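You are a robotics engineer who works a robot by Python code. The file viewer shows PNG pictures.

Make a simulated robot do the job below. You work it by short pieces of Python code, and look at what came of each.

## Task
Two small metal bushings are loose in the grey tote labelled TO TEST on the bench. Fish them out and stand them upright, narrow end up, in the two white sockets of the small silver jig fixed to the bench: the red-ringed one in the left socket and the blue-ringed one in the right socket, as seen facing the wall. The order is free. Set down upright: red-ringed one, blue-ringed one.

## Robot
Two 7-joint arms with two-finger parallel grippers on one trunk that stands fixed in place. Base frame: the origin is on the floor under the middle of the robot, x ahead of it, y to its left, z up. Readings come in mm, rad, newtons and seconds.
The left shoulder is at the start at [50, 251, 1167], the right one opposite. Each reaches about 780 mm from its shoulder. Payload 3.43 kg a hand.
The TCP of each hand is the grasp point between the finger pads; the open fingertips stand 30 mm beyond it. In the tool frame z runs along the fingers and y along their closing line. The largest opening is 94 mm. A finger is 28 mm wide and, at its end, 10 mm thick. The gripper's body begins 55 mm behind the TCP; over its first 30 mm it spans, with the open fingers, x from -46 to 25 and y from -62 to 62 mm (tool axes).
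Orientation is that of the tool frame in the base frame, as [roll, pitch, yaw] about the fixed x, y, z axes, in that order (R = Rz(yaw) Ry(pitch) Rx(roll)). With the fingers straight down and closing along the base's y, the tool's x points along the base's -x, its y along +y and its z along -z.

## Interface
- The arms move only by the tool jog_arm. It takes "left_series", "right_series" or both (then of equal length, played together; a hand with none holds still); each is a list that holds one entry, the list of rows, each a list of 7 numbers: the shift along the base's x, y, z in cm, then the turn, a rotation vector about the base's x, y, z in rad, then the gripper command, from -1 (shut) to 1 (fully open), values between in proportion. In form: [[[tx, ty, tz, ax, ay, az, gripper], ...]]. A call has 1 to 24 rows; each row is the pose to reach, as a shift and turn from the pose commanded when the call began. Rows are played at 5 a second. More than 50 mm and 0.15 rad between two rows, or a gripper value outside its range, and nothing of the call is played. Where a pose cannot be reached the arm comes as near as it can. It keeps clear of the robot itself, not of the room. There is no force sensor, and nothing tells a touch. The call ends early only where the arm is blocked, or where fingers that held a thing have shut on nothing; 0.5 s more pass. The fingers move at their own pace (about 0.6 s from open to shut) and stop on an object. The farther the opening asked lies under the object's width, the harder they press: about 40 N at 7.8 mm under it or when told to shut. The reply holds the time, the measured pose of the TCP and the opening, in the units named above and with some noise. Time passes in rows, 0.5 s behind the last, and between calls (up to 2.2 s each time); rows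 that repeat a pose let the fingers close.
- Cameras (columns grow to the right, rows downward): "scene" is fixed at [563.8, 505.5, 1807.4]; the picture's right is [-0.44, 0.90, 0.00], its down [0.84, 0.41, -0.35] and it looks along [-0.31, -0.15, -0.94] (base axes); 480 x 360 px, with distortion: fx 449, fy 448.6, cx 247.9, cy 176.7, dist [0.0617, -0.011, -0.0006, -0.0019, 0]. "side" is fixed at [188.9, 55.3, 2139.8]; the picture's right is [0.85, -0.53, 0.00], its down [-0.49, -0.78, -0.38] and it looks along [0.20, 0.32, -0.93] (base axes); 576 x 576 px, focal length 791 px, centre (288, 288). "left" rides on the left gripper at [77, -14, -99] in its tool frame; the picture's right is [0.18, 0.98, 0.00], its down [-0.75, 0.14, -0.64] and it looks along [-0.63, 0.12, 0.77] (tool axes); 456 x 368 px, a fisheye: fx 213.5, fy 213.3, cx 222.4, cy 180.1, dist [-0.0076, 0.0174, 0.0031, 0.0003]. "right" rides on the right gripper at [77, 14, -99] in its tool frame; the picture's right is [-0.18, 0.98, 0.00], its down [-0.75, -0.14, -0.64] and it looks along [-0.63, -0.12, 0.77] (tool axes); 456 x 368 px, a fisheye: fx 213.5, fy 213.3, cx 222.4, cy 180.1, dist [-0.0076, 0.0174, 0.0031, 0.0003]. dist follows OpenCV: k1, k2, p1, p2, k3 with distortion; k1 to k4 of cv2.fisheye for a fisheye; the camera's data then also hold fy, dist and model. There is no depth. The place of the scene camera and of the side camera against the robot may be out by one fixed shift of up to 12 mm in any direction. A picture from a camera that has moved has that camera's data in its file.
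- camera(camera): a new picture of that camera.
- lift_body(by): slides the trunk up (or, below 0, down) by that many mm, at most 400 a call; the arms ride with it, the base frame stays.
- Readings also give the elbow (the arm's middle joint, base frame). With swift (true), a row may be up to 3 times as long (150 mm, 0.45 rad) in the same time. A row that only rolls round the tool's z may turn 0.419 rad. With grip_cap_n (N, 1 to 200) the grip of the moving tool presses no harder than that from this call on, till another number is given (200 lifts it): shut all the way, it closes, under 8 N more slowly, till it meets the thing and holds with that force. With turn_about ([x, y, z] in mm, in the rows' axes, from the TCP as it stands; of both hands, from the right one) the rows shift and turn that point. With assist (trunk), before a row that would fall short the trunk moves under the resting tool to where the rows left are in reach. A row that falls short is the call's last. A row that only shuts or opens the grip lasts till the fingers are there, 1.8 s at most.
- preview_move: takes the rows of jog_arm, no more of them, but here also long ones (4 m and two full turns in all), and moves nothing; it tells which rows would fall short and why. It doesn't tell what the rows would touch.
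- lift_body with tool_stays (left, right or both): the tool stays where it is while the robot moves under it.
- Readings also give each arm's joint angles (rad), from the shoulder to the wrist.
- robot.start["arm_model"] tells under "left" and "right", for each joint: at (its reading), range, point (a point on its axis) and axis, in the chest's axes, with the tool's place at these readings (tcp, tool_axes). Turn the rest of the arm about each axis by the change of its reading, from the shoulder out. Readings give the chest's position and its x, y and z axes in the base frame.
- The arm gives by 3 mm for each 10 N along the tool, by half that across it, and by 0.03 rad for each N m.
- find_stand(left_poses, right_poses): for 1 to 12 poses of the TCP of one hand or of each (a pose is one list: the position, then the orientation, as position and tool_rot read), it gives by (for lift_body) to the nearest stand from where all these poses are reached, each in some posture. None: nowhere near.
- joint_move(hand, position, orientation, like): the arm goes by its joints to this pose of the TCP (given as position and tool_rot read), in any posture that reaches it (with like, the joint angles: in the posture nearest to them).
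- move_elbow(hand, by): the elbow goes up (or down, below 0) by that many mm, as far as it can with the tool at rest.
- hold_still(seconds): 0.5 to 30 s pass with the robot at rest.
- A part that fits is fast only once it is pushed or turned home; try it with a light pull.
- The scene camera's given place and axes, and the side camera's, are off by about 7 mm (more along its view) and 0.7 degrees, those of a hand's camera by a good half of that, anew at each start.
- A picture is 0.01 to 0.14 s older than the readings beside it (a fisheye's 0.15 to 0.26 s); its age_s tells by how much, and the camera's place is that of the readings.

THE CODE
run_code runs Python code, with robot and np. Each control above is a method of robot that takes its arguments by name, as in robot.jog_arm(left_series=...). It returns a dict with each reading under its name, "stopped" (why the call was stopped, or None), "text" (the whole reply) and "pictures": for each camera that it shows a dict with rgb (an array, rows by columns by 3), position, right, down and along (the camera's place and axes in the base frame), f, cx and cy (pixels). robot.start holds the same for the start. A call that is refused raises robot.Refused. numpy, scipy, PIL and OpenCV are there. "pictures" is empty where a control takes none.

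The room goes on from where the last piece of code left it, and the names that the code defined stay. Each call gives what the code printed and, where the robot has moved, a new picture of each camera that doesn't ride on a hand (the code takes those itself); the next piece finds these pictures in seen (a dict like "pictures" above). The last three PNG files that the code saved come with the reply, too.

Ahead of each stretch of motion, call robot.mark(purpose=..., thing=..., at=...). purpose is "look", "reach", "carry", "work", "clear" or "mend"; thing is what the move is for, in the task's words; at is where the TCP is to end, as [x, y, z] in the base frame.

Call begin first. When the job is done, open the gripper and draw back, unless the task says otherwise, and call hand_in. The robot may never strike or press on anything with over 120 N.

Request:
begin()

```text
The code runs in /workdir/runs/start0.
time_s: 0.0
left_position: [163.0, 225.9, 1194.3]
left_tool_rot: [-3.141, 0.0, -3.142]
left_grip_width: 94.0
left_joint angles: [0.154, 2.203, 0.874, 2.409, -0.405, 1.613, -2.014]
left_elbow: [33.2, 480.1, 1353.3]
right_position: [339.1, 37.2, 1148.3]
right_tool_rot: [3.142, 0.0, -3.141]
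right_grip_width: 94.0
right_joint angles: [2.044, 0.056, -1.504, 1.569, -1.098, 1.655, -1.593]
right_elbow: [314.2, -247.1, 1301.9]
trunk travel left (down, up): [-382.0, 49.0]
chest position: [0.2, 0.4, 1166.2]
chest axes: [[1.0, 0.0, 0.0], [0.0, 1.0, 0.0], [0.0, 0.0, 1.0]]
at 0 s; pictures: scene, side
```

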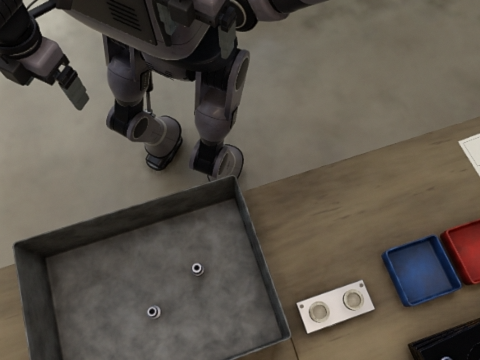

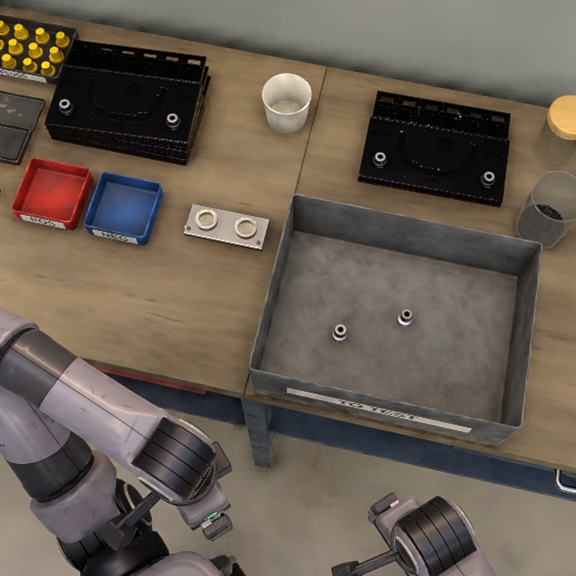

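```python
import numpy as np, cv2
from PIL import Image
s=robot.start
print(s.keys())
for k,v in s.items():
    if k not in('pictures','text'): print(k,v)
for c,p in s['pictures'].items():
    print(c,{k:v for k,v in p.items() if k!='rgb'})
def up(rgb,box,k,name):
    im=Image.fromarray(rgb).crop(box); im=im.resize((im.width*k,im.height*k),Image.BICUBIC); im.save(name)
up(s['pictures']['side']['rgb'],(310,290,430,360),8,'a.png')
up(s['pictures']['scene']['rgb'],(130,245,220,335),8,'b.png')
up(s['pictures']['side']['rgb'],(170,185,290,265),8,'c.png')
```

```text
dict_keys(['stopped', 'text', 'time_s', 'left_position', 'left_tool_rot', 'left_grip_width', 'left_joint angles', 'left_elbow', 'right_position', 'right_tool_rot', 'right_grip_width', 'right_joint angles', 'right_elbow', 'trunk travel left (down, up)', 'chest position', 'chest axes', 'pictures', 'arm_model'])
stopped None
time_s 0.0
left_position [163.0, 225.9, 1194.3]
left_tool_rot [-3.141, 0.0, -3.142]
left_grip_width 94.0
left_joint angles [0.154, 2.203, 0.874, 2.409, -0.405, 1.613, -2.014]
left_elbow [33.2, 480.1, 1353.3]
right_position [339.1, 37.2, 1148.3]
right_tool_rot [3.142, 0.0, -3.141]
right_grip_width 94.0
right_joint angles [2.044, 0.056, -1.504, 1.569, -1.098, 1.655, -1.593]
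right_elbow [314.2, -247.1, 1301.9]
trunk travel left (down, up) [-382.0, 49.0]
chest position [0.2, 0.4, 1166.2]
chest axes [[1.0, 0.0, 0.0], [0.0, 1.0, 0.0], [0.0, 0.0, 1.0]]
arm_model {'left': {'at': [0.15411, 2.20261, 0.87424, 2.4089, -0.40527, 1.61216, -2.01341], 'range': [[-1.15192, 2.96706], [-0.40143, 2.56563], [-2.56563, 2.56563], [0.03491, 2.51327], [-2.86234, 2.86234], [-2.00713, 2.00713], [-3.00197, 3.00197]], 'point': [[50.0, 186.7, 0.0], [50.0, 251.1, 0.0], [41.9, 323.2, 52.1], [33.8, 482.2, 187.9], [80.0, 403.1, 210.1], [163.8, 226.3, 218.1], [163.8, 226.3, 163.1]], 'axis': [[0.0, -1.0, 0.0], [0.9881, 0.0, 0.1535], [0.0907, -0.8069, -0.5836], [0.8374, 0.3789, -0.3938], [-0.4279, 0.9029, -0.0412], [0.9036, 0.4283, 0.0001], [0.0, -0.0002, 1.0]], 'slides': [False, False, False, False, False, False, False], 'tcp': [163.8, 226.3, 28.1], 'tool_axes': [[-1.0, 0.0, 0.0], [0.0, 1.0, 0.0002], [0.0, 0.0002, -1.0]]}, 'right': {'at': [2.04378, 0.05637, -1.505, 1.56835, -1.09746, 1.65527, -1.59314], 'range': [[-1.15192, 2.96706], [-0.40143, 2.56563], [-2.56563, 2.56563], [0.03491, 2.51327], [-2.86234, 2.86234], [-2.00713, 2.00713], [-3.00197, 3.00197]], 'point': [[50.0, -186.7, 0.0], [50.0, -251.1, 0.0], [129.4, -256.2, 40.6], [314.9, -248.0, 137.0], [334.7, -157.4, 154.0], [339.1, 37.7, 170.6], [339.1, 37.8, 115.6]], 'axis': [[0.0, -1.0, 0.0], [0.4555, 0.0, -0.8902], [0.8888, -0.0563, 0.4548], [-0.4578, -0.0656, 0.8866], [0.0223, 0.9961, 0.0852], [-0.9997, 0.0224, -0.0005], [0.0005, 0.0008, -1.0]], 'slides': [False, False, False, False, False, False, False], 'tcp': [339.2, 37.9, -19.4], 'tool_axes': [[-1.0, 0.0, -0.0005], [0.0, 1.0, 0.0008], [0.0005, 0.0008, -1.0]]}}
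scene {'position': array([ 563.8,  505.5, 1807.4]), 'right': array([-0.4406,  0.8977,  0.    ]), 'down': array([ 0.8417,  0.4132, -0.3475]), 'along': array([-0.312 , -0.1531, -0.9377]), 'f': 449.0, 'cx': 247.9, 'cy': 176.7, 'fy': 448.6, 'dist': array([ 0.0617, -0.011 , -0.0006, -0.0019,  0.    ]), 'model': 'radial', 'age_s': 0.05}
right {'position': array([ 261.4,   52.8, 1247.6]), 'right': array([1.838e-01, 9.830e-01, 9.000e-04]), 'down': array([ 0.7543, -0.1416,  0.6411]), 'along': array([ 0.6303, -0.1172, -0.7675]), 'f': 213.5, 'cx': 222.4, 'cy': 180.1, 'fy': 213.3, 'dist': array([-0.0076,  0.0174,  0.0031,  0.0003]), 'model': 'fisheye', 'age_s': 0.22}
left {'position': array([  86.5,  211.5, 1294.1]), 'right': array([-1.843e-01,  9.829e-01, -5.000e-04]), 'down': array([0.7535, 0.1416, 0.642 ]), 'along': array([ 0.6311,  0.1179, -0.7668]), 'f': 213.5, 'cx': 222.4, 'cy': 180.1, 'fy': 213.3, 'dist': array([-0.0076,  0.0174,  0.0031,  0.0003]), 'model': 'fisheye', 'age_s': 0.176}
side {'position': array([ 188.9,   55.3, 2139.8]), 'right': array([ 0.8468, -0.5319,  0.    ]), 'down': array([-0.4923, -0.7838, -0.3785]), 'along': array([ 0.2013,  0.3205, -0.9256]), 'f': 791.3, 'cx': 288.0, 'cy': 288.0, 'age_s': 0.019}
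at 0 s; pictures: a.png, b.png, c.png
```

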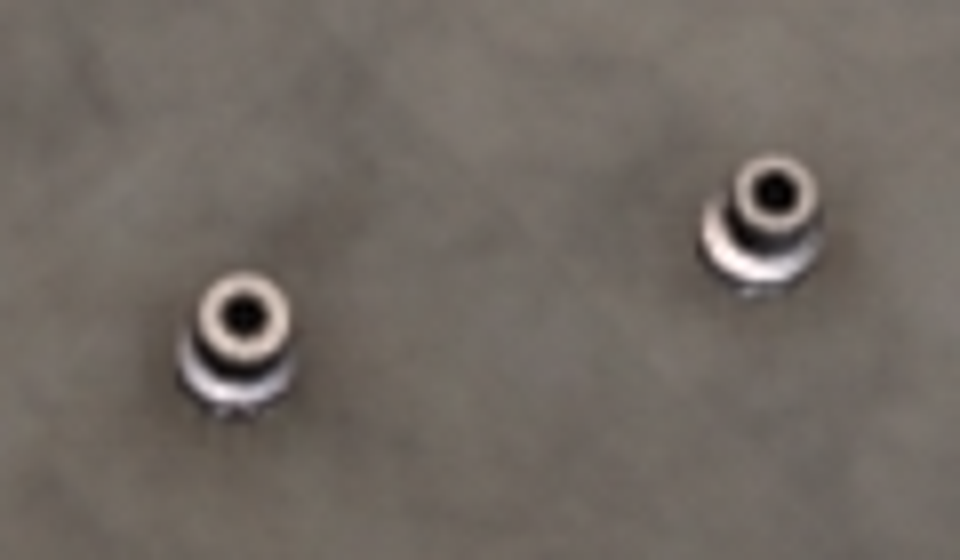

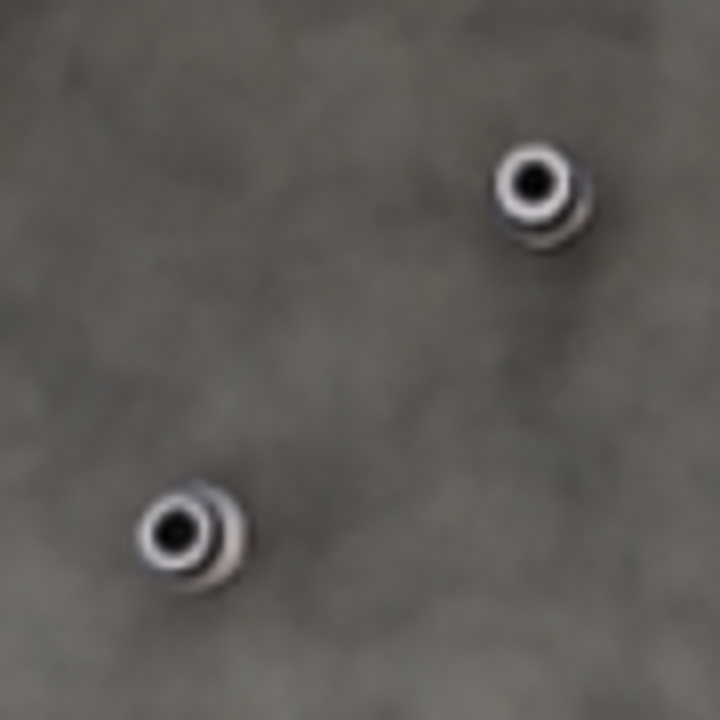

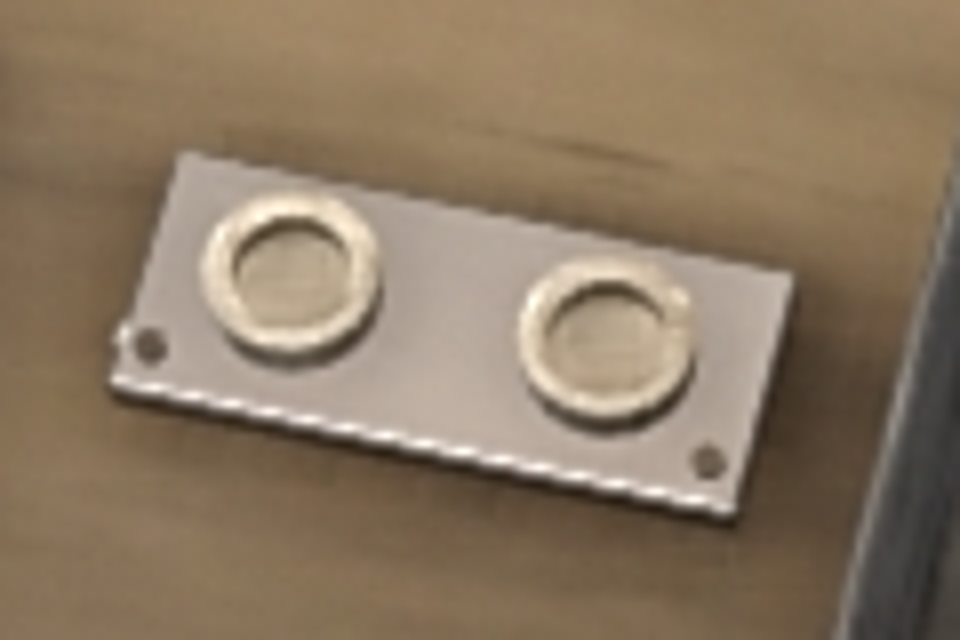

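```python
def ray(p,uv):
    K=np.array([[p['f'],0,p['cx']],[0,p.get('fy',p['f']),p['cy']],[0,0,1.]])
    pt=np.array(uv,float).reshape(1,1,2)
    if p.get('model')=='fisheye': n=cv2.fisheye.undistortPoints(pt,K,np.array(p['dist'],float))[0,0]
    elif 'dist' in p: n=cv2.undistortPoints(pt,K,np.array(p['dist'],float))[0,0]
    else: n=np.array([(uv[0]-p['cx'])/p['f'],(uv[1]-p['cy'])/p['f']])
    d=n[0]*np.array(p['right'])+n[1]*np.array(p['down'])+np.array(p['along'])
    return np.array(p['position'],float),d/np.linalg.norm(d)
def proj(p,X):
    X=np.atleast_2d(np.array(X,float))
    R=np.array([p['right'],p['down'],p['along']],float)
    Xc=(X-np.array(p['position']))@R.T
    K=np.array([[p['f'],0,p['cx']],[0,p.get('fy',p['f']),p['cy']],[0,0,1.]])
    if p.get('model')=='fisheye': return cv2.fisheye.projectPoints(Xc.reshape(-1,1,3),np.zeros(3),np.zeros(3),K,np.array(p['dist'],float))[0].reshape(-1,2)
    return cv2.projectPoints(Xc,np.zeros(3),np.zeros(3),K,np.array(p.get('dist',np.zeros(5)),float))[0].reshape(-1,2)
def tri(rs):
    A=np.zeros((3,3));b=np.zeros(3)
    for o,d in rs:
        M=np.eye(3)-np.outer(d,d);A+=M;b+=M@o
    X=np.linalg.solve(A,b)
    return X,[round(float(np.linalg.norm(np.cross(X-o,d))),1) for o,d in rs]
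def atz(p,uv,z):
    o,d=ray(p,uv);return o+d*(z-o[2])/d[2]
np.set_printoptions(precision=2,suppress=True,linewidth=160)
P=s['pictures'];sc=P['scene'];sd=P['side']
pts={'A top':((130+533/8-.5,245+182/8-.5),(310+244/8-.5,290+316/8-.5)),
'B top':((130+176/8-.5,245+532/8-.5),(310+775/8-.5,290+193/8-.5)),
'sockL':((352.5,299),(170+290/8-.5,185+272/8-.5)),
'sockR':((318.5,311),(170+606/8-.5,185+337/8-.5)),
'tote nearL':((235,177),(250,369)),'tote nearR':((14,243),(522,428)),'tote farL':((291,337),(294,195))}
for k,(a,b) in pts.items(): print(k,tri([ray(sc,a),ray(sd,b)]))
up(P['right']['rgb'],(0,0,456,368),2,'a.png')
up(P['left']['rgb'],(0,0,456,368),2,'b.png')
up(sc['rgb'],(280,265,400,345),8,'c.png')
```

```text
A top (array([482.71, 360.88, 951.89]), [3.7, 3.7])
B top (array([586.77, 326.07, 953.39]), [3.6, 3.6])
sockL (array([403.15, 650.16, 937.2 ]), [5.3, 5.3])
sockR (array([451.61, 600.92, 939.27]), [4.8, 4.8])
tote nearL (array([ 316.33,  359.13, 1033.91]), [1.4, 1.4])
tote nearR (array([ 590.5 ,   81.98, 1048.22]), [0.7, 0.7])
tote farL (array([ 522.13,  564.29, 1039.04]), [2.0, 2.0])
at 0 s; pictures: a.png, b.png, c.png
```

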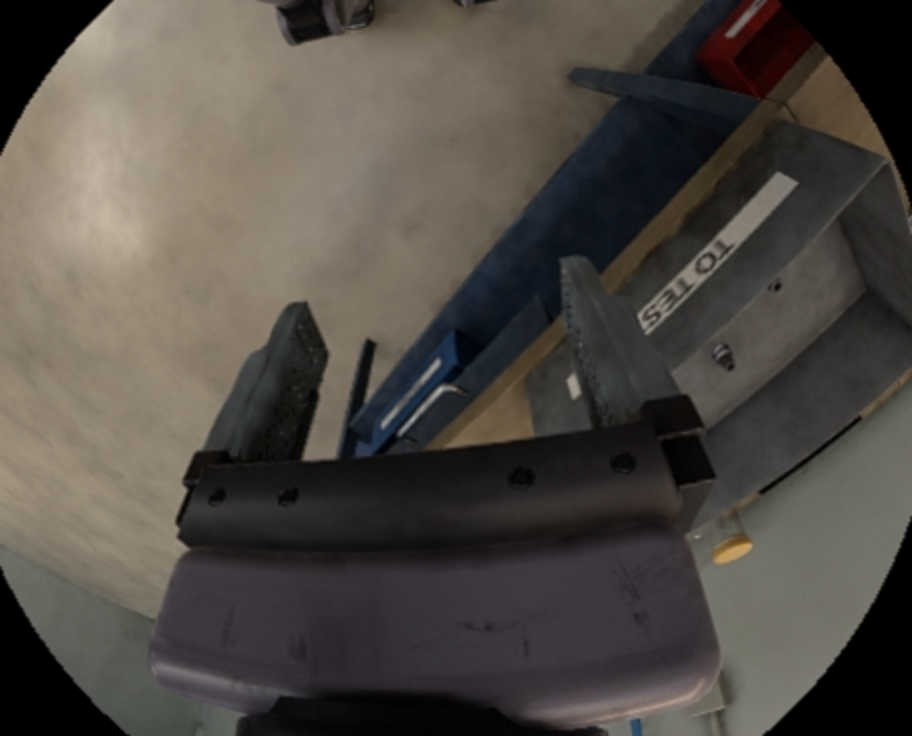

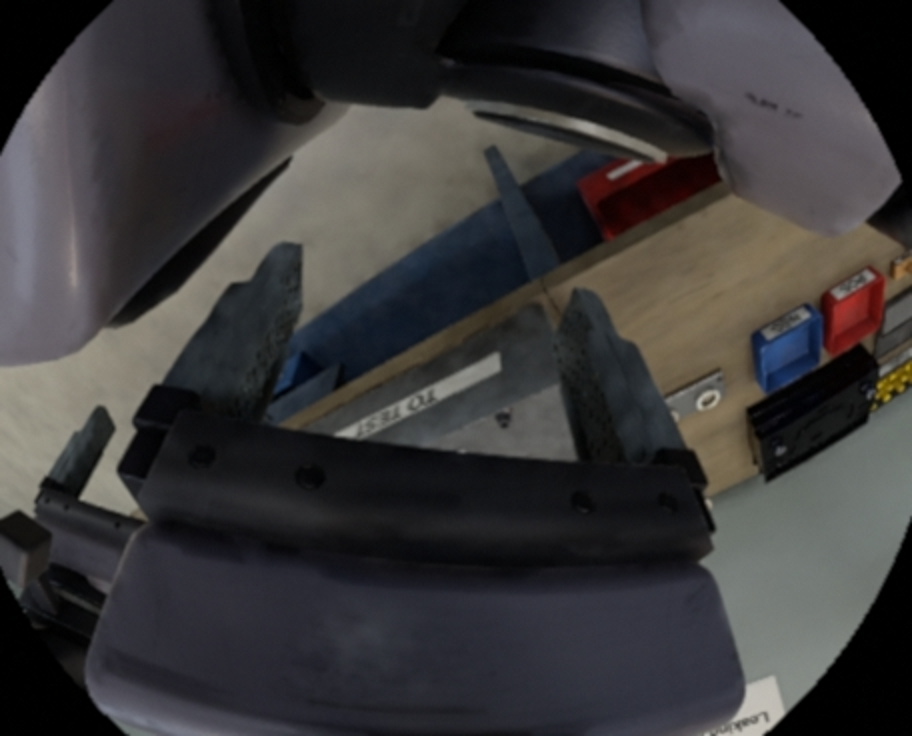

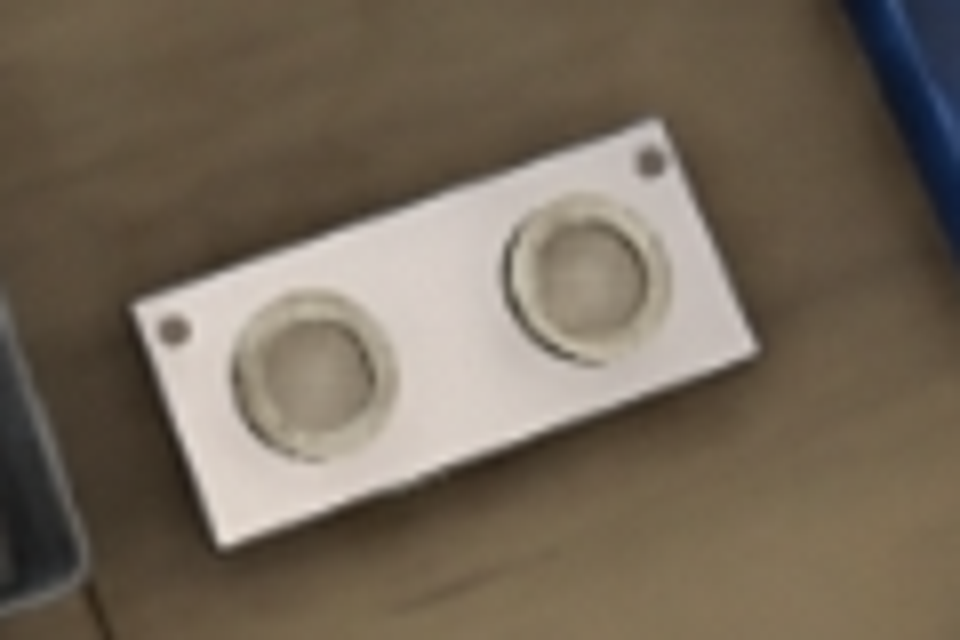

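```python
def snap(c,n=6):
    ps=[robot.camera(camera=c)['pictures'][c] for _ in range(n)]
    p=dict(ps[-1]); p['rgb']=np.clip(np.mean([q['rgb'].astype(float) for q in ps],0)+.5,0,255).astype(np.uint8)
    for k in('position','right','down','along'): p[k]=np.mean([q[k] for q in ps],0)
    return p
R0=snap('right');L0=snap('left');SD0=snap('side');SC0=snap('scene')
def crop(rgb,c,h,k,g=1.0):
    x,y=int(round(c[0])),int(round(c[1]))
    im=Image.fromarray(np.clip(rgb*g,0,255).astype(np.uint8)).crop((x-h,y-h,x+h,y+h)); return np.array(im.resize((2*h*k,2*h*k),Image.BICUBIC))
Image.fromarray(np.vstack([np.hstack([crop(R0['rgb'],(361,178),15,16,2),crop(L0['rgb'],(252,209),15,16,2)]),np.hstack([crop(SD0['rgb'],(406,317),15,16,1.3),crop(SD0['rgb'],(340,333),15,16,1.3)])])).save('a.png')
from scipy.spatial.transform import Rotation as Ro
for yaw in (0,0.4,0.78,1.2):
    o=[np.pi,0,-np.pi+yaw]
    print(yaw, robot.find_stand(left_poses=[[483,361,955]+o,[587,326,955]+o,[403,650,965]+o,[452,601,965]+o,[587,326,1120]+o,[403,650,1120]+o])['text'])
    print(yaw, robot.find_stand(right_poses=[[587,326,955]+o,[452,601,965]+o])['text'])
```

```text
0 by: None
0 by: None
0.4 by: None
0.4 by: None
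0.78 by: None
0.78 by: None
1.2 by: None
1.2 by: None
at 0 s; pictures: scene, side, a.png
```

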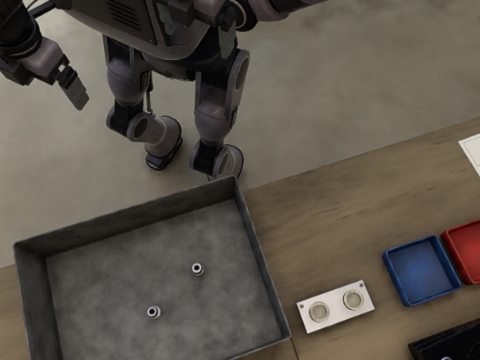

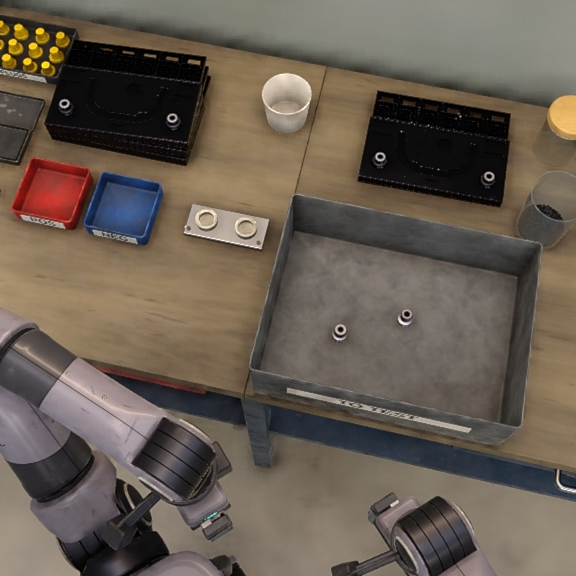

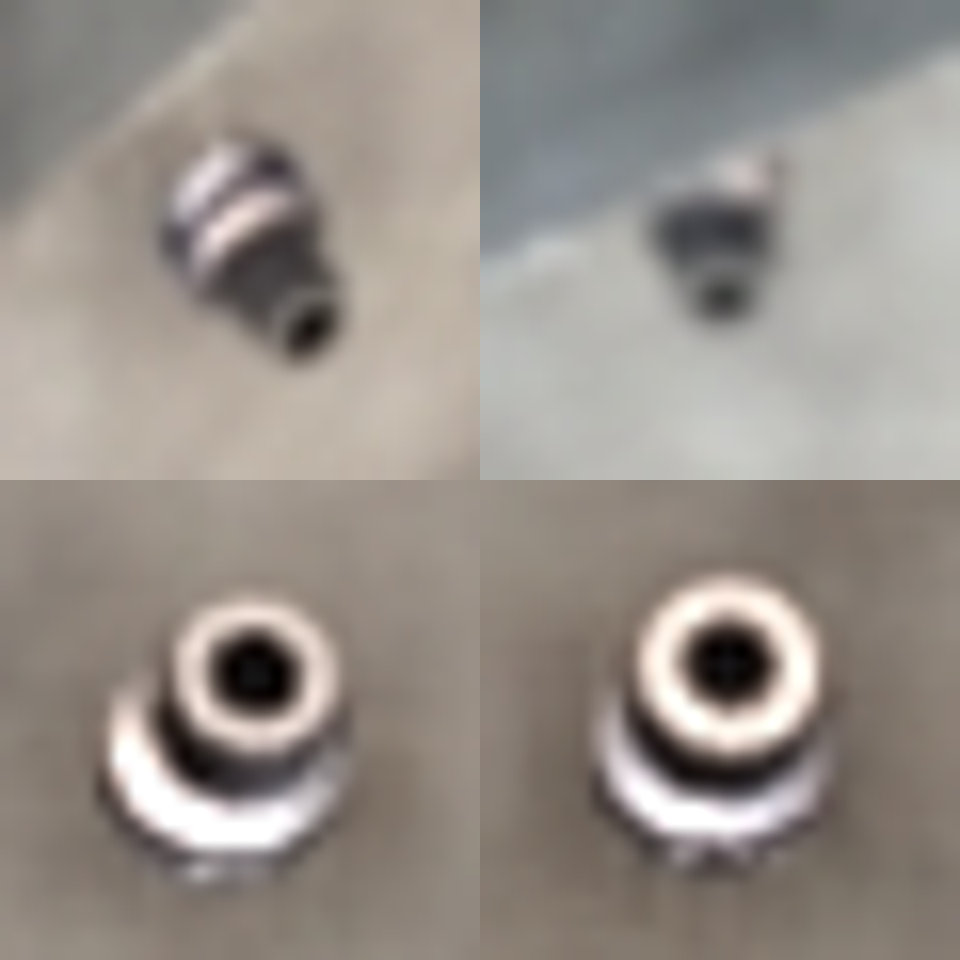

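```python
for name,p in dict(A=[483,361,955],B=[587,326,955],SL=[403,650,965],SR=[452,601,965],Bup=[587,326,1120],SLup=[403,650,1120],Aup=[483,361,1120],SRup=[452,601,1110]).items():
    out=[]
    for yaw in (-0.8,0,0.78,1.57):
        o=[np.pi,0,-np.pi+yaw]
        out.append(robot.find_stand(left_poses=[p+o])['text'])
    print(name,out, robot.find_stand(right_poses=[p+[np.pi,0,-np.pi+.78]])['text'])
```

```text
A ['by: 0.0', 'by: 0.0', 'by: 0.0', 'by: 0.0'] by: None
B ['by: 0.0', 'by: 0.0', 'by: 0.0', 'by: 0.0'] by: None
SL ['by: 0.0', 'by: 0.0', 'by: 0.0', 'by: 0.0'] by: None
SR ['by: 0.0', 'by: 0.0', 'by: 0.0', 'by: 0.0'] by: None
Bup ['by: None', 'by: None', 'by: None', 'by: None'] by: None
SLup ['by: 0.0', 'by: 0.0', 'by: 0.0', 'by: 0.0'] by: None
Aup ['by: 0.0', 'by: 0.0', 'by: 0.0', 'by: 0.0'] by: None
SRup ['by: 0.0', 'by: 0.0', 'by: 0.0', 'by: 0.0'] by: None
at 0 s; pictures: scene, side
```

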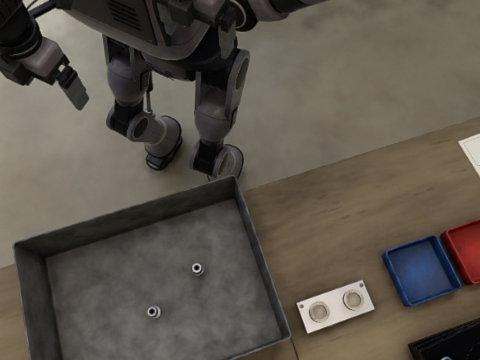

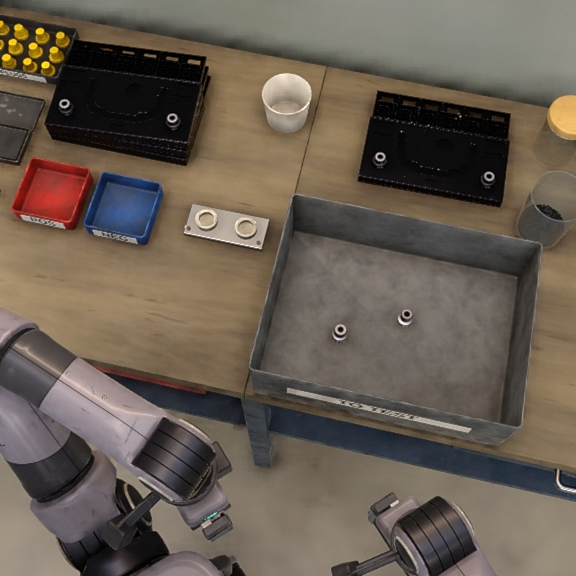

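```python
cmd={'p':np.array([163.5,226.3,1194.3]),'R':Ro.from_euler('xyz',[np.pi,0,np.pi]),'g':1.0}
Rdown=lambda yaw: Ro.from_euler('z',yaw)*Ro.from_euler('xyz',[np.pi,0,np.pi])
gw=lambda w: w/94*2-1
from scipy.interpolate import BSpline
def plan(ctrl,n,R=None,g=None,gspan=(0,1),rspan=(0,1)):
    C=np.vstack([cmd['p']]+[np.array(c,float) for c in ctrl])
    k=min(2,len(C)-1); t=np.r_[[0]*k,np.linspace(0,1,len(C)-k+1),[1]*k]
    Q=BSpline(t,C,k)(np.linspace(0,1,600)); L=np.r_[0,np.cumsum(np.linalg.norm(np.diff(Q,axis=0),axis=1))]
    u=np.arange(1,n+1)/n; e=(1-np.cos(np.pi*u))/2
    pts=np.array([np.interp(e*L[-1],L,Q[:,i]) for i in range(3)]).T if L[-1]>1e-9 else np.tile(C[0],(n,1))
    R=cmd['R'] if R is None else R; g=cmd['g'] if g is None else g
    rv=(R*cmd['R'].inv()).as_rotvec()
    f=lambda x,sp: np.clip((x-sp[0])/(sp[1]-sp[0]),0,1)
    rows=[[*map(float,(p-cmd['p'])/10),*map(float,rv*f(x,rspan)),float(np.clip(cmd['g']+(g-cmd['g'])*f(x,gspan),-1,1))] for p,x in zip(pts,e)]
    return dict(rows=rows,p=C[-1],R=R,g=g,pts=pts)
log=[]
def go(pl,**kw):
    r=robot.jog_arm(left_series=[pl['rows']],**kw)
    cmd.update(p=pl['p'].copy(),R=pl['R'],g=pl['g']); log.append(r)
    print('stopped',r['stopped'],'| cmd',cmd['p']); print(r['text']); return r
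pl=plan([[400,330,1170],[470,358,1100]],14,R=Rdown(-0.785),g=gw(56))
print(pl['pts'])
print(robot.preview_move(left_series=[pl['rows']])['text'])
# whole job preview
rv=[0,0,-0.785]
way=[[470,358,1100],[483,361,965],[483,361,1110],[403,650,1110],[403,650,975],[403,650,1110],[540,400,1100],[587,326,1030],[587,326,965],[587,326,1030],[520,430,1110],[452,601,1110],[452,601,975]]
print(robot.preview_move(left_series=[[[*map(float,(np.array(w)-cmd['p'])/10),*rv,0.2] for w in way]])['text'])
```

```text
[[ 167.52  228.06 1193.88]
 [ 179.36  233.25 1192.6 ]
 [ 198.43  241.6  1190.35]
 [ 223.74  252.67 1186.99]
 [ 253.98  265.86 1182.33]
 [ 287.57  280.47 1176.18]
 [ 322.72  295.7  1168.38]
 [ 357.54  310.72 1158.83]
 [ 390.09  324.65 1147.64]
 [ 418.55  336.72 1135.22]
 [ 441.36  346.28 1122.5 ]
 [ 457.55  352.96 1111.05]
 [ 466.96  356.78 1102.95]
 [ 470.    358.   1100.  ]]
left hand would fall short: row 10, 11, 12, 13, 14 (row 10: joint 1, 7 at its end (1 is at the shoulder); short by 11.0 mm and 0.017 rad; another posture of the arm reaches the last pose; with assist the robot looks for a place from which the rows are in reach)
left hand would fall short: row 1, 2, 3, 4, 5, 6, 7, 8, 9, 10, 11, 12, 13 (row 1: joint 1, 7 at its end (1 is at the shoulder); short by 72.0 mm and 0.157 rad; another posture of the arm reaches the last pose; with assist the robot looks for a place from which the rows are in reach)
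at 0 s; pictures: scene, side
```

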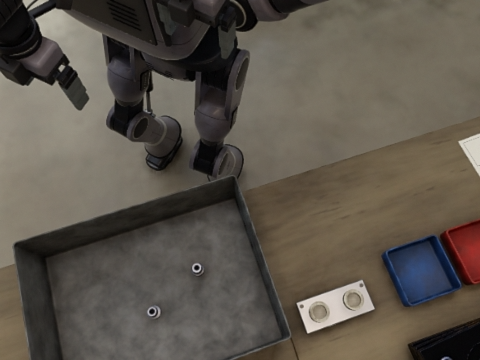

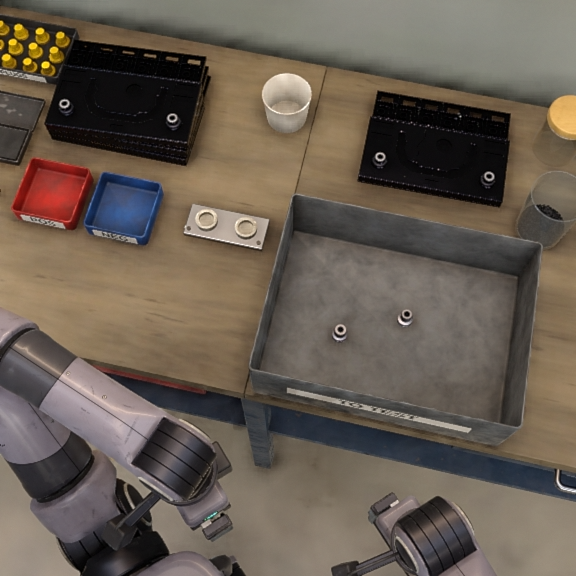

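```python
for yaw in (0,0.4,0.785,1.2,1.57,2.0,2.356):
    rv=[0,0,yaw]
    print(yaw,robot.preview_move(left_series=[[[*map(float,(np.array(w)-cmd['p'])/10),*rv,0.2] for w in way]])['text'])
am=s['arm_model']['left']
def fk(q,chest=np.array([0.2,0.4,1166.2])):
    T=np.eye(4);pts=[]
    for a,p,q0,qi in zip(am['axis'],am['point'],am['at'],q):
        pts.append((T@np.r_[p,1])[:3]+chest)
        Rm=Ro.from_rotvec(np.array(a)*(qi-q0)).as_matrix();M=np.eye(4);M[:3,:3]=Rm;M[:3,3]=np.array(p)-Rm@np.array(p);T=T@M
    return (T@np.r_[am['tcp'],1])[:3]+chest,T[:3,:3]@np.array(am['tool_axes']).T,np.array(pts)
up(SD0['rgb'],(0,300,576,576),2,'a.png')
```

```text
0 left hand would fall short: row 4, 5, 6, 7, 8, 9, 10, 12, 13 (row 4: joint 1, 7 at its end (1 is at the shoulder); short by 149.0 mm and 0.0 rad; another posture of the arm reaches the last pose; with assist the robot looks for a place from which the rows are in reach)
0.4 left hand would fall short: row 4, 5, 6, 8, 9, 10 (row 4: joint 7 at its end (1 is at the shoulder); short by 32.0 mm and 0.0 rad; another posture of the arm reaches the last pose; with assist the robot looks for a place from which the rows are in reach)
0.785 left hand would fall short: row 8, 9, 10 (row 8: joint 1, 2 at its end (1 is at the shoulder); short by 31.0 mm and 0.0 rad; another posture of the arm reaches the last pose; with assist the robot looks for a place from which the rows are in reach)
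1.2 left hand would fall short: row 8, 9, 10 (row 8: joint 1, 2 at its end (1 is at the shoulder); short by 31.0 mm and 0.0 rad; another posture of the arm reaches the last pose; with assist the robot looks for a place from which the rows are in reach)
1.57 left hand would fall short: row 8, 9, 10 (row 8: joint 1, 2 at its end (1 is at the shoulder); short by 36.0 mm and 0.0 rad; another posture of the arm reaches the last pose; with assist the robot looks for a place from which the rows are in reach)
2.0 left hand would fall short: row 8, 9, 10 (row 8: joint 1, 2 at its end (1 is at the shoulder); short by 30.0 mm and 0.0 rad; another posture of the arm reaches the last pose; with assist the robot looks for a place from which the rows are in reach)
2.356 left hand would fall short: row 8, 9, 10 (row 8: joint 1, 2 at its end (1 is at the shoulder); short by 33.0 mm and 0.0 rad; another posture of the arm reaches the last pose; with assist the robot looks for a place from which the rows are in reach)
at 0 s; pictures: scene, side, a.png
```

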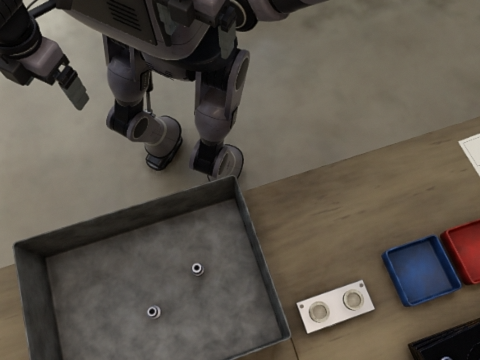

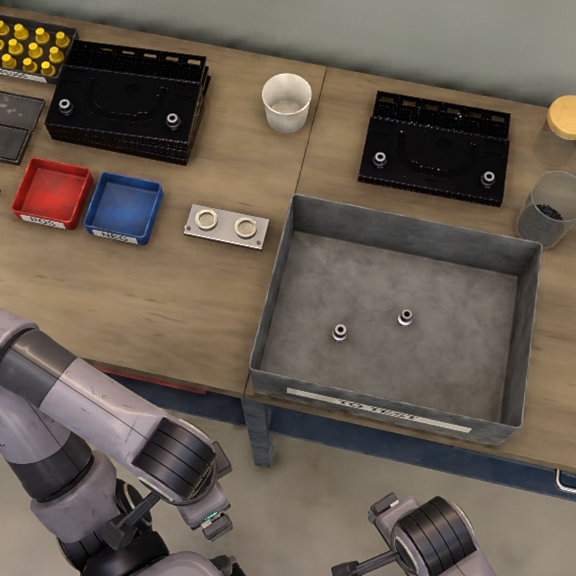

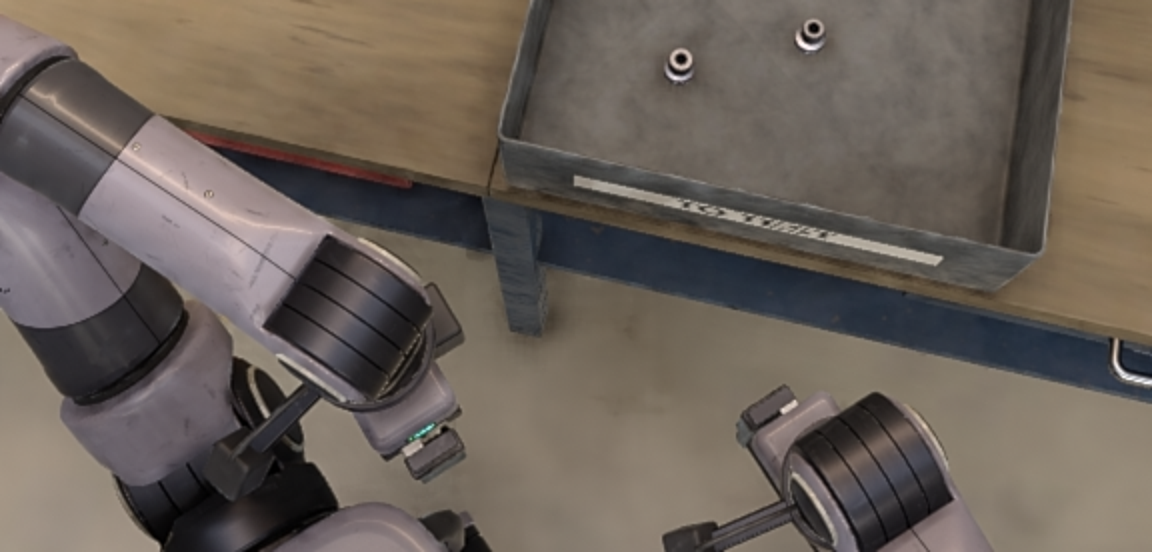

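```python
from scipy.optimize import least_squares
lim=np.array(am['range']);q0=np.array(am['at'])
def ik(p,R,qs,w=1.0,qref=None):
    qref=qs if qref is None else qref
    def f(q):
        t,M,_=fk(q);return np.r_[(t-p),300*(Ro.from_matrix(M)*R.inv()).as_rotvec(),w*(q-qref)]
    r=least_squares(f,np.clip(qs,lim[:,0]+.03,lim[:,1]-.03),bounds=(lim[:,0]+.02,lim[:,1]-.02));return r.x,np.linalg.norm(r.fun[:6])
rng=np.random.default_rng(0)
for yaw in (-0.785,0.785):
    sols=[]
    for i in range(50):
        q,e=ik(np.array([470,358,1100.]),Rdown(yaw),rng.uniform(lim[:,0],lim[:,1]),0.3)
        if e<1: sols.append(q)
    print('yaw',yaw)
    for q in sorted(sols,key=lambda q:np.abs(q-q0).sum())[:22]:
        path=np.array([fk(q0+(q-q0)*u)[0] for u in np.linspace(0,1,11)])
        d=(path[-1]-path[0]);d/=np.linalg.norm(d)
        print(q,'elbow',fk(q)[2][3].round(),'dev',np.linalg.norm(np.cross(path-path[0],d),axis=1).max().round())
```

```text
yaw -0.785
[-0.81  2.26  0.86  1.53 -1.11  1.52  2.82] elbow [ 205.  472. 1295.] dev 68.0
[-0.77  2.28  0.8   1.53 -1.08  1.49  2.81] elbow [ 203.  468. 1303.] dev 68.0
[-0.69  2.34  0.65  1.53 -0.99  1.42  2.76] elbow [ 201.  456. 1323.] dev 66.0
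[-0.6   2.45  0.45  1.53 -0.84  1.32  2.68] elbow [ 198.  434. 1350.] dev 64.0
[-0.55  2.55  0.31  1.53 -0.71  1.24  2.6 ] elbow [ 198.  413. 1369.] dev 64.0
[-0.55  2.55  0.31  1.53 -0.71  1.24  2.6 ] elbow [ 198.  413. 1369.] dev 64.0
[-0.55  2.55  0.31  1.53 -0.71  1.24  2.6 ] elbow [ 198.  413. 1369.] dev 64.0
[-0.55  2.55  0.31  1.53  2.43 -1.24 -0.54] elbow [ 198.  413. 1369.] dev 309.0
[-0.55  2.55  0.31  1.53  2.43 -1.24 -0.54] elbow [ 198.  413. 1369.] dev 309.0
[-1.13  2.16  1.35  1.53  1.81 -1.73 -0.24] elbow [ 217.  488. 1240.] dev 356.0
[ 2.29 -0.38  2.21  1.53  0.88  1.34  1.51] elbow [ 271.  156. 1342.] dev 373.0
[ 2.29 -0.38  2.21  1.53  0.88  1.34  1.51] elbow [ 271.  156. 1342.] dev 373.0
[ 2.29 -0.38  2.21  1.53  0.88  1.34  1.51] elbow [ 271.  156. 1342.] dev 373.0
[ 1.57  0.95 -1.15  1.53 -1.59  1.99  2.93] elbow [ 237.  484. 1174.] dev 98.0
[ 1.57  0.95 -1.15  1.53 -1.59  1.99  2.93] elbow [ 237.  484. 1174.] dev 98.0
[ 2.29 -0.38  2.21  1.53 -2.26 -1.34 -1.63] elbow [ 271.  156. 1342.] dev 581.0
[ 2.29 -0.38  2.21  1.53 -2.26 -1.34 -1.63] elbow [ 271.  156. 1342.] dev 581.0
[ 1.84  0.99 -1.55  1.53 -1.43  1.82  2.92] elbow [ 224.  489. 1215.] dev 88.0
[ 2.48 -0.19  2.55  1.53  0.54  1.17  1.73] elbow [ 245.  206. 1388.] dev 388.0
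[ 2.48 -0.19  2.55  1.53 -2.6  -1.17 -1.42] elbow [ 245.  206. 1388.] dev 589.0
[ 1.57  0.95 -1.15  1.53  1.55 -1.99 -0.21] elbow [ 238.  484. 1174.] dev 354.0
[ 1.57  0.95 -1.15  1.53  1.55 -1.99 -0.21] elbow [ 238.  484. 1174.] dev 354.0
yaw 0.785
[-0.55  2.55  0.31  1.53 -0.71  1.24 -2.11] elbow [ 198.  413. 1369.] dev 64.0
[-0.55  2.55  0.31  1.53 -0.71  1.24 -2.11] elbow [ 198.  413. 1369.] dev 64.0
[ 1.57  0.95 -1.15  1.53 -1.59  1.99 -1.79] elbow [ 237.  484. 1174.] dev 98.0
[ 1.57  0.95 -1.15  1.53 -1.59  1.99 -1.79] elbow [ 237.  484. 1174.] dev 98.0
[ 1.76  0.98 -1.43  1.53 -1.47  1.87 -1.79] elbow [ 228.  488. 1203.] dev 91.0
[ 1.92  0.99 -1.67  1.53 -1.38  1.78 -1.8 ] elbow [ 220.  489. 1227.] dev 85.0
[ 2.08  0.97 -1.89  1.53 -1.29  1.69 -1.83] elbow [ 214.  486. 1250.] dev 78.0
[ 2.48  0.77 -2.55  1.53 -0.95  1.39 -1.97] elbow [ 200.  451. 1330.] dev 82.0
[ 2.48  0.77 -2.55  1.53 -0.95  1.39 -1.97] elbow [ 200.  451. 1330.] dev 82.0
[-0.75  2.3   0.76  1.53  2.09 -1.47  1.23] elbow [ 203.  465. 1308.] dev 332.0
[-0.55  2.55  0.31  1.53  2.43 -1.24  1.03] elbow [ 198.  413. 1369.] dev 309.0
[-0.55  2.55  0.31  1.53  2.43 -1.24  1.03] elbow [ 198.  413. 1369.] dev 309.0
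[-0.55  2.55  0.31  1.53  2.43 -1.24  1.03] elbow [ 198.  413. 1369.] dev 309.0
[ 2.29 -0.38  2.21  1.53 -2.26 -1.34 -0.06] elbow [ 271.  156. 1342.] dev 581.0
[ 2.29 -0.38  2.21  1.53 -2.26 -1.34 -0.06] elbow [ 271.  156. 1342.] dev 581.0
[ 2.29 -0.38  2.21  1.53 -2.26 -1.34 -0.06] elbow [ 271.  156. 1342.] dev 581.0
[ 2.29 -0.38  2.21  1.53 -2.26 -1.34 -0.06] elbow [ 271.  156. 1342.] dev 581.0
[ 2.43 -0.25  2.45  1.53 -2.5  -1.21  0.08] elbow [ 253.  189. 1376.] dev 587.0
[ 2.48 -0.19  2.55  1.53 -2.6  -1.17  0.15] elbow [ 245.  206. 1388.] dev 589.0
[ 1.57  0.95 -1.15  1.53  1.55 -1.99  1.36] elbow [ 237.  484. 1174.] dev 354.0
[ 1.57  0.95 -1.15  1.53  1.55 -1.99  1.36] elbow [ 237.  484. 1174.] dev 354.0
[ 1.57  0.95 -1.15  1.53  1.55 -1.99  1.36] elbow [ 237.  484. 1174.] dev 354.0
at 0 s; pictures: none, as the robot has not moved
```

```python
Rj=Rdown(0.785)
qh,e=ik(np.array([475,358,1110.]),Rj,np.array([1.92,0.99,-1.67,1.53,-1.38,1.78,-1.8]));print(qh,e)
for u in np.linspace(0,1,11):
    t,M,pp=fk(q0+(qh-q0)*u);print(t.round(),M[:,2],pp[3].round())
q=qh
for w in way:
    q,e=ik(np.array(w,float),Rj,q);print(w,q,round(e,1),fk(q)[2][3].round())
```

```text
[ 1.94  0.96 -1.66  1.49 -1.38  1.8  -1.82] 0.00043931857282305636
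[ 164.  227. 1194.] [ 0.  0. -1.] [  34.  483. 1354.]
[ 196.  255. 1216.] [ 0.09 -0.16 -0.98] [  15.  506. 1318.]
[ 225.  290. 1227.] [ 0.16 -0.29 -0.94] [   9.  525. 1278.]
[ 254.  324. 1225.] [ 0.2 -0.4 -0.9] [  16.  539. 1240.]
[ 285.  350. 1211.] [ 0.21 -0.48 -0.85] [  34.  547. 1206.]
[ 319.  364. 1189.] [ 0.19 -0.52 -0.83] [  63.  549. 1180.]
[ 355.  365. 1164.] [ 0.15 -0.53 -0.84] [  98.  546. 1166.]
[ 390.  358. 1139.] [ 0.09 -0.49 -0.87] [ 136.  537. 1164.]
[ 422.  349. 1120.] [ 0.04 -0.38 -0.92] [ 172.  524. 1176.]
[ 450.  347. 1108.] [ 0.01 -0.22 -0.98] [ 203.  506. 1199.]
[ 475.  358. 1110.] [ 0.  0. -1.] [ 225.  484. 1231.]
[470, 358, 1100] [ 1.92  0.99 -1.67  1.53 -1.38  1.78 -1.8 ] 0.0 [ 220.  489. 1227.]
[483, 361, 965] [ 1.68  1.   -1.77  1.55 -1.51  1.47 -1.82] 0.0 [ 227.  491. 1182.]
[483, 361, 1110] [ 1.94  0.94 -1.67  1.44 -1.38  1.79 -1.85] 0.0 [ 229.  481. 1232.]
[403, 650, 1110] [ 2.04  1.23 -1.75  0.86 -1.63  1.87 -2.75] 0.0 [ 156.  526. 1216.]
[403, 650, 975] [ 1.76  1.33 -1.85  1.01 -1.49  1.52 -2.69] 0.0 [ 138.  536. 1178.]
[403, 650, 1110] [ 2.06  1.23 -1.79  0.86 -1.61  1.86 -2.75] 0.0 [ 156.  526. 1218.]
[540, 400, 1100] [ 1.9   0.8  -1.73  1.05 -1.41  1.75 -2.11] 0.0 [ 261.  451. 1235.]
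[587, 326, 1030] [ 1.74  0.58 -1.73  0.9  -1.42  1.61 -2.04] 0.0 [ 307.  397. 1207.]
[587, 326, 965] [ 1.63  0.59 -1.75  0.92 -1.44  1.48 -2.03] 0.0 [ 309.  400. 1178.]
[587, 326, 1030] [ 1.74  0.58 -1.73  0.9  -1.42  1.61 -2.04] 0.0 [ 307.  397. 1207.]
[520, 430, 1110] [ 1.93  0.89 -1.72  1.1  -1.43  1.79 -2.14] 0.0 [ 242.  470. 1234.]
[452, 601, 1110] [ 1.99  1.11 -1.76  0.86 -1.55  1.83 -2.62] 0.0 [ 189.  509. 1225.]
[452, 601, 975] [ 1.73  1.2  -1.82  1.   -1.47  1.51 -2.56] 0.0 [ 175.  522. 1181.]
at 0 s; pictures: none, as the robot has not moved
```

```python
robot.mark(purpose="reach",thing="nearer bushing in the tote",at=[483,361,965])
r=robot.joint_move(hand='left',position=[475,358,1110],orientation=[float(x) for x in Rj.as_euler('xyz')],like=[float(x) for x in qh])
print(r['stopped'],r['text'])
cmd.update(p=np.array([475,358,1110.]),R=Rj)
H1=snap('left');print({k:v for k,v in H1.items() if k!='rgb'})
up(H1['rgb'],(0,0,456,368),2,'a.png')
print(proj(H1,[[483,361,952],[587,326,953],[403,650,938],[452,601,938]]))
```

```text
None time_s: 4.6
left_position: [473.7, 357.7, 1109.4]
left_tool_rot: [-3.139, 0.002, -2.358]
left_grip_width: 94.0
left_joint angles: [1.993, 0.962, -1.738, 1.491, -1.346, 1.765, -1.827]
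left_elbow: [220.0, 484.5, 1239.1]
right_position: [339.1, 37.1, 1148.1]
right_tool_rot: [3.142, 0.0, -3.141]
right_grip_width: 94.0
right_joint angles: [2.044, 0.056, -1.504, 1.567, -1.096, 1.656, -1.593]
right_elbow: [315.9, -250.1, 1303.3]
trunk travel left (down, up): [-382.0, 49.0]
chest position: [-0.3, -0.1, 1165.2]
chest axes: [[1.0, 0.0, 0.0], [0.0, 1.0, 0.0001], [0.0, -0.0001, 1.0]]
{'position': array([ 429.9,  293.4, 1209.7]), 'right': array([-0.82,  0.57, -0.  ]), 'down': array([0.43, 0.63, 0.64]), 'along': array([ 0.37,  0.53, -0.77]), 'f': 213.5, 'cx': 222.4, 'cy': 180.1, 'fy': 213.3, 'dist': array([-0.01,  0.02,  0.  ,  0.  ]), 'model': 'fisheye', 'age_s': 0.187}
[[218.82 100.  ]
 [142.13 124.48]
 [334.68 199.87]
 [306.17 196.01]]
at 5 s; pictures: scene, side, a.png
```

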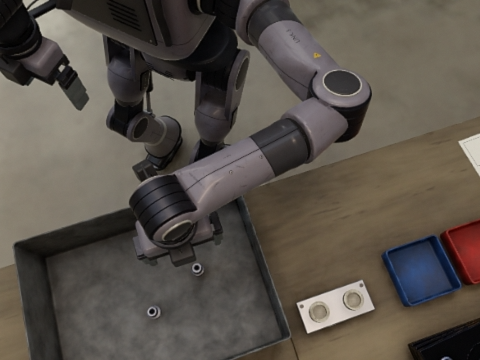

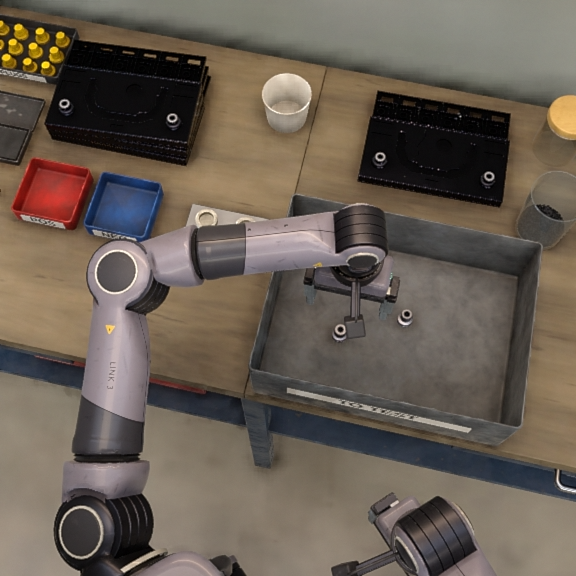

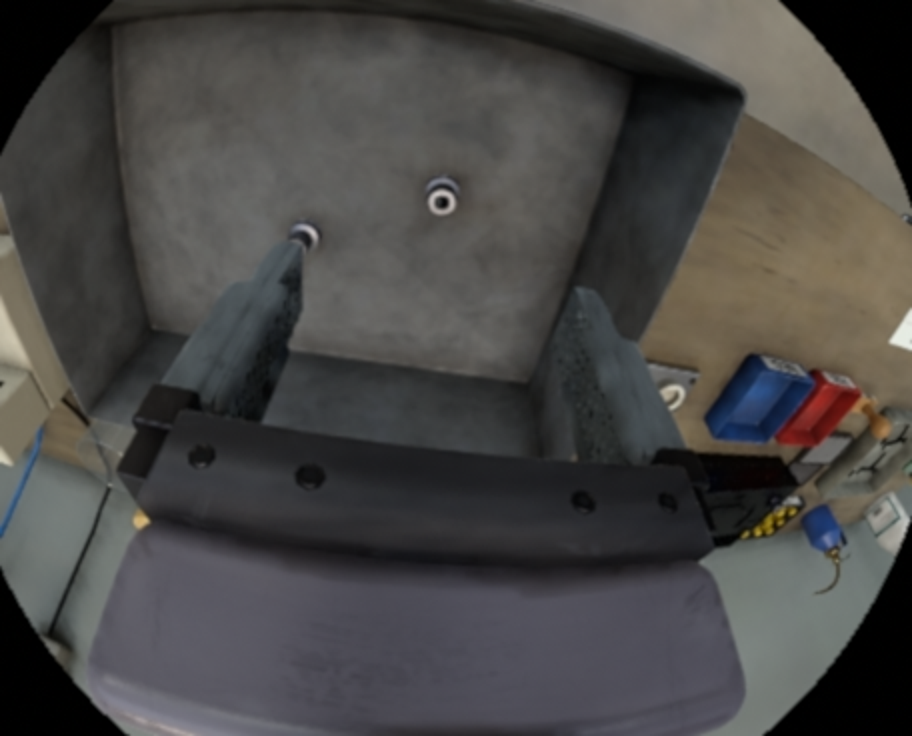

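```python
def dark(rgb,c,r=2.5):
    g=rgb.astype(float).mean(2);c=np.array(c,float);Y,X=np.mgrid[:g.shape[0],:g.shape[1]]
    for _ in range(15):
        d=np.hypot(X-c[0],Y-c[1]);m=np.clip(r+.5-d,0,1);th=(g[m>0].min()+g[m>0].max())/2
        w=m*np.clip(th-g,0,None);c=np.array([(w*X).sum(),(w*Y).sum()])/w.sum()
    return c
a1=dark(H1['rgb'],(220.5,100.7),4);print(a1,atz(H1,a1,952))
a0=dark(L0['rgb'],(251.7,212),1.5);ar=dark(R0['rgb'],(388,143),1.5);print(a0,ar)
print(tri([ray(H1,a1),ray(L0,a0)]),tri([ray(H1,a1),ray(R0,ar)]))
A=atz(H1,a1,952)
pl=plan([[A[0],A[1],1070],[A[0],A[1],1012]],7,g=gw(50))
print(robot.preview_move(left_series=[pl['rows']])['text'])
go(pl)
H2=snap('left');up(H2['rgb'],(0,0,456,368),2,'a.png')
c=proj(H2,[A,[587,326,945]]);print(c)
Image.fromarray(np.hstack([crop(H2['rgb'],c[0],28,9,1.5),crop(H2['rgb'],c[1],28,9,1.5)])).save('b.png')
```

```text
[220.83 100.94] [481.67 363.46 952.  ]
[251.71 212.1 ] [388.34 142.93]
(array([488.22, 368.76, 921.04]), [3.0, 3.0]) (array([488.58, 369.69, 925.11]), [1.9, 1.9])
every row is in reach
stopped None | cmd [ 481.67  363.46 1012.  ]
time_s: 6.8
left_position: [481.5, 363.8, 1012.5]
left_tool_rot: [-3.141, 0.0, -2.358]
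left_grip_width: 49.0
left_joint angles: [1.805, 1.007, -1.78, 1.548, -1.447, 1.56, -1.831]
left_elbow: [221.0, 488.5, 1199.5]
right_position: [339.1, 37.2, 1148.3]
right_tool_rot: [3.142, 0.0, -3.141]
right_grip_width: 94.0
right_joint angles: [2.046, 0.056, -1.503, 1.567, -1.096, 1.658, -1.593]
right_elbow: [315.9, -250.1, 1303.3]
left joints allow a turn about the tool's z of: [1.047, -4.887]
trunk travel left (down, up): [-382.0, 49.0]
chest position: [-0.3, -0.0, 1165.3]
chest axes: [[1.0, 0.0, 0.0], [0.0, 1.0, 0.0], [0.0, 0.0, 1.0]]
[[220.32 127.95]
 [113.96 154.97]]
at 7 s; pictures: scene, side, a.png, b.png
```

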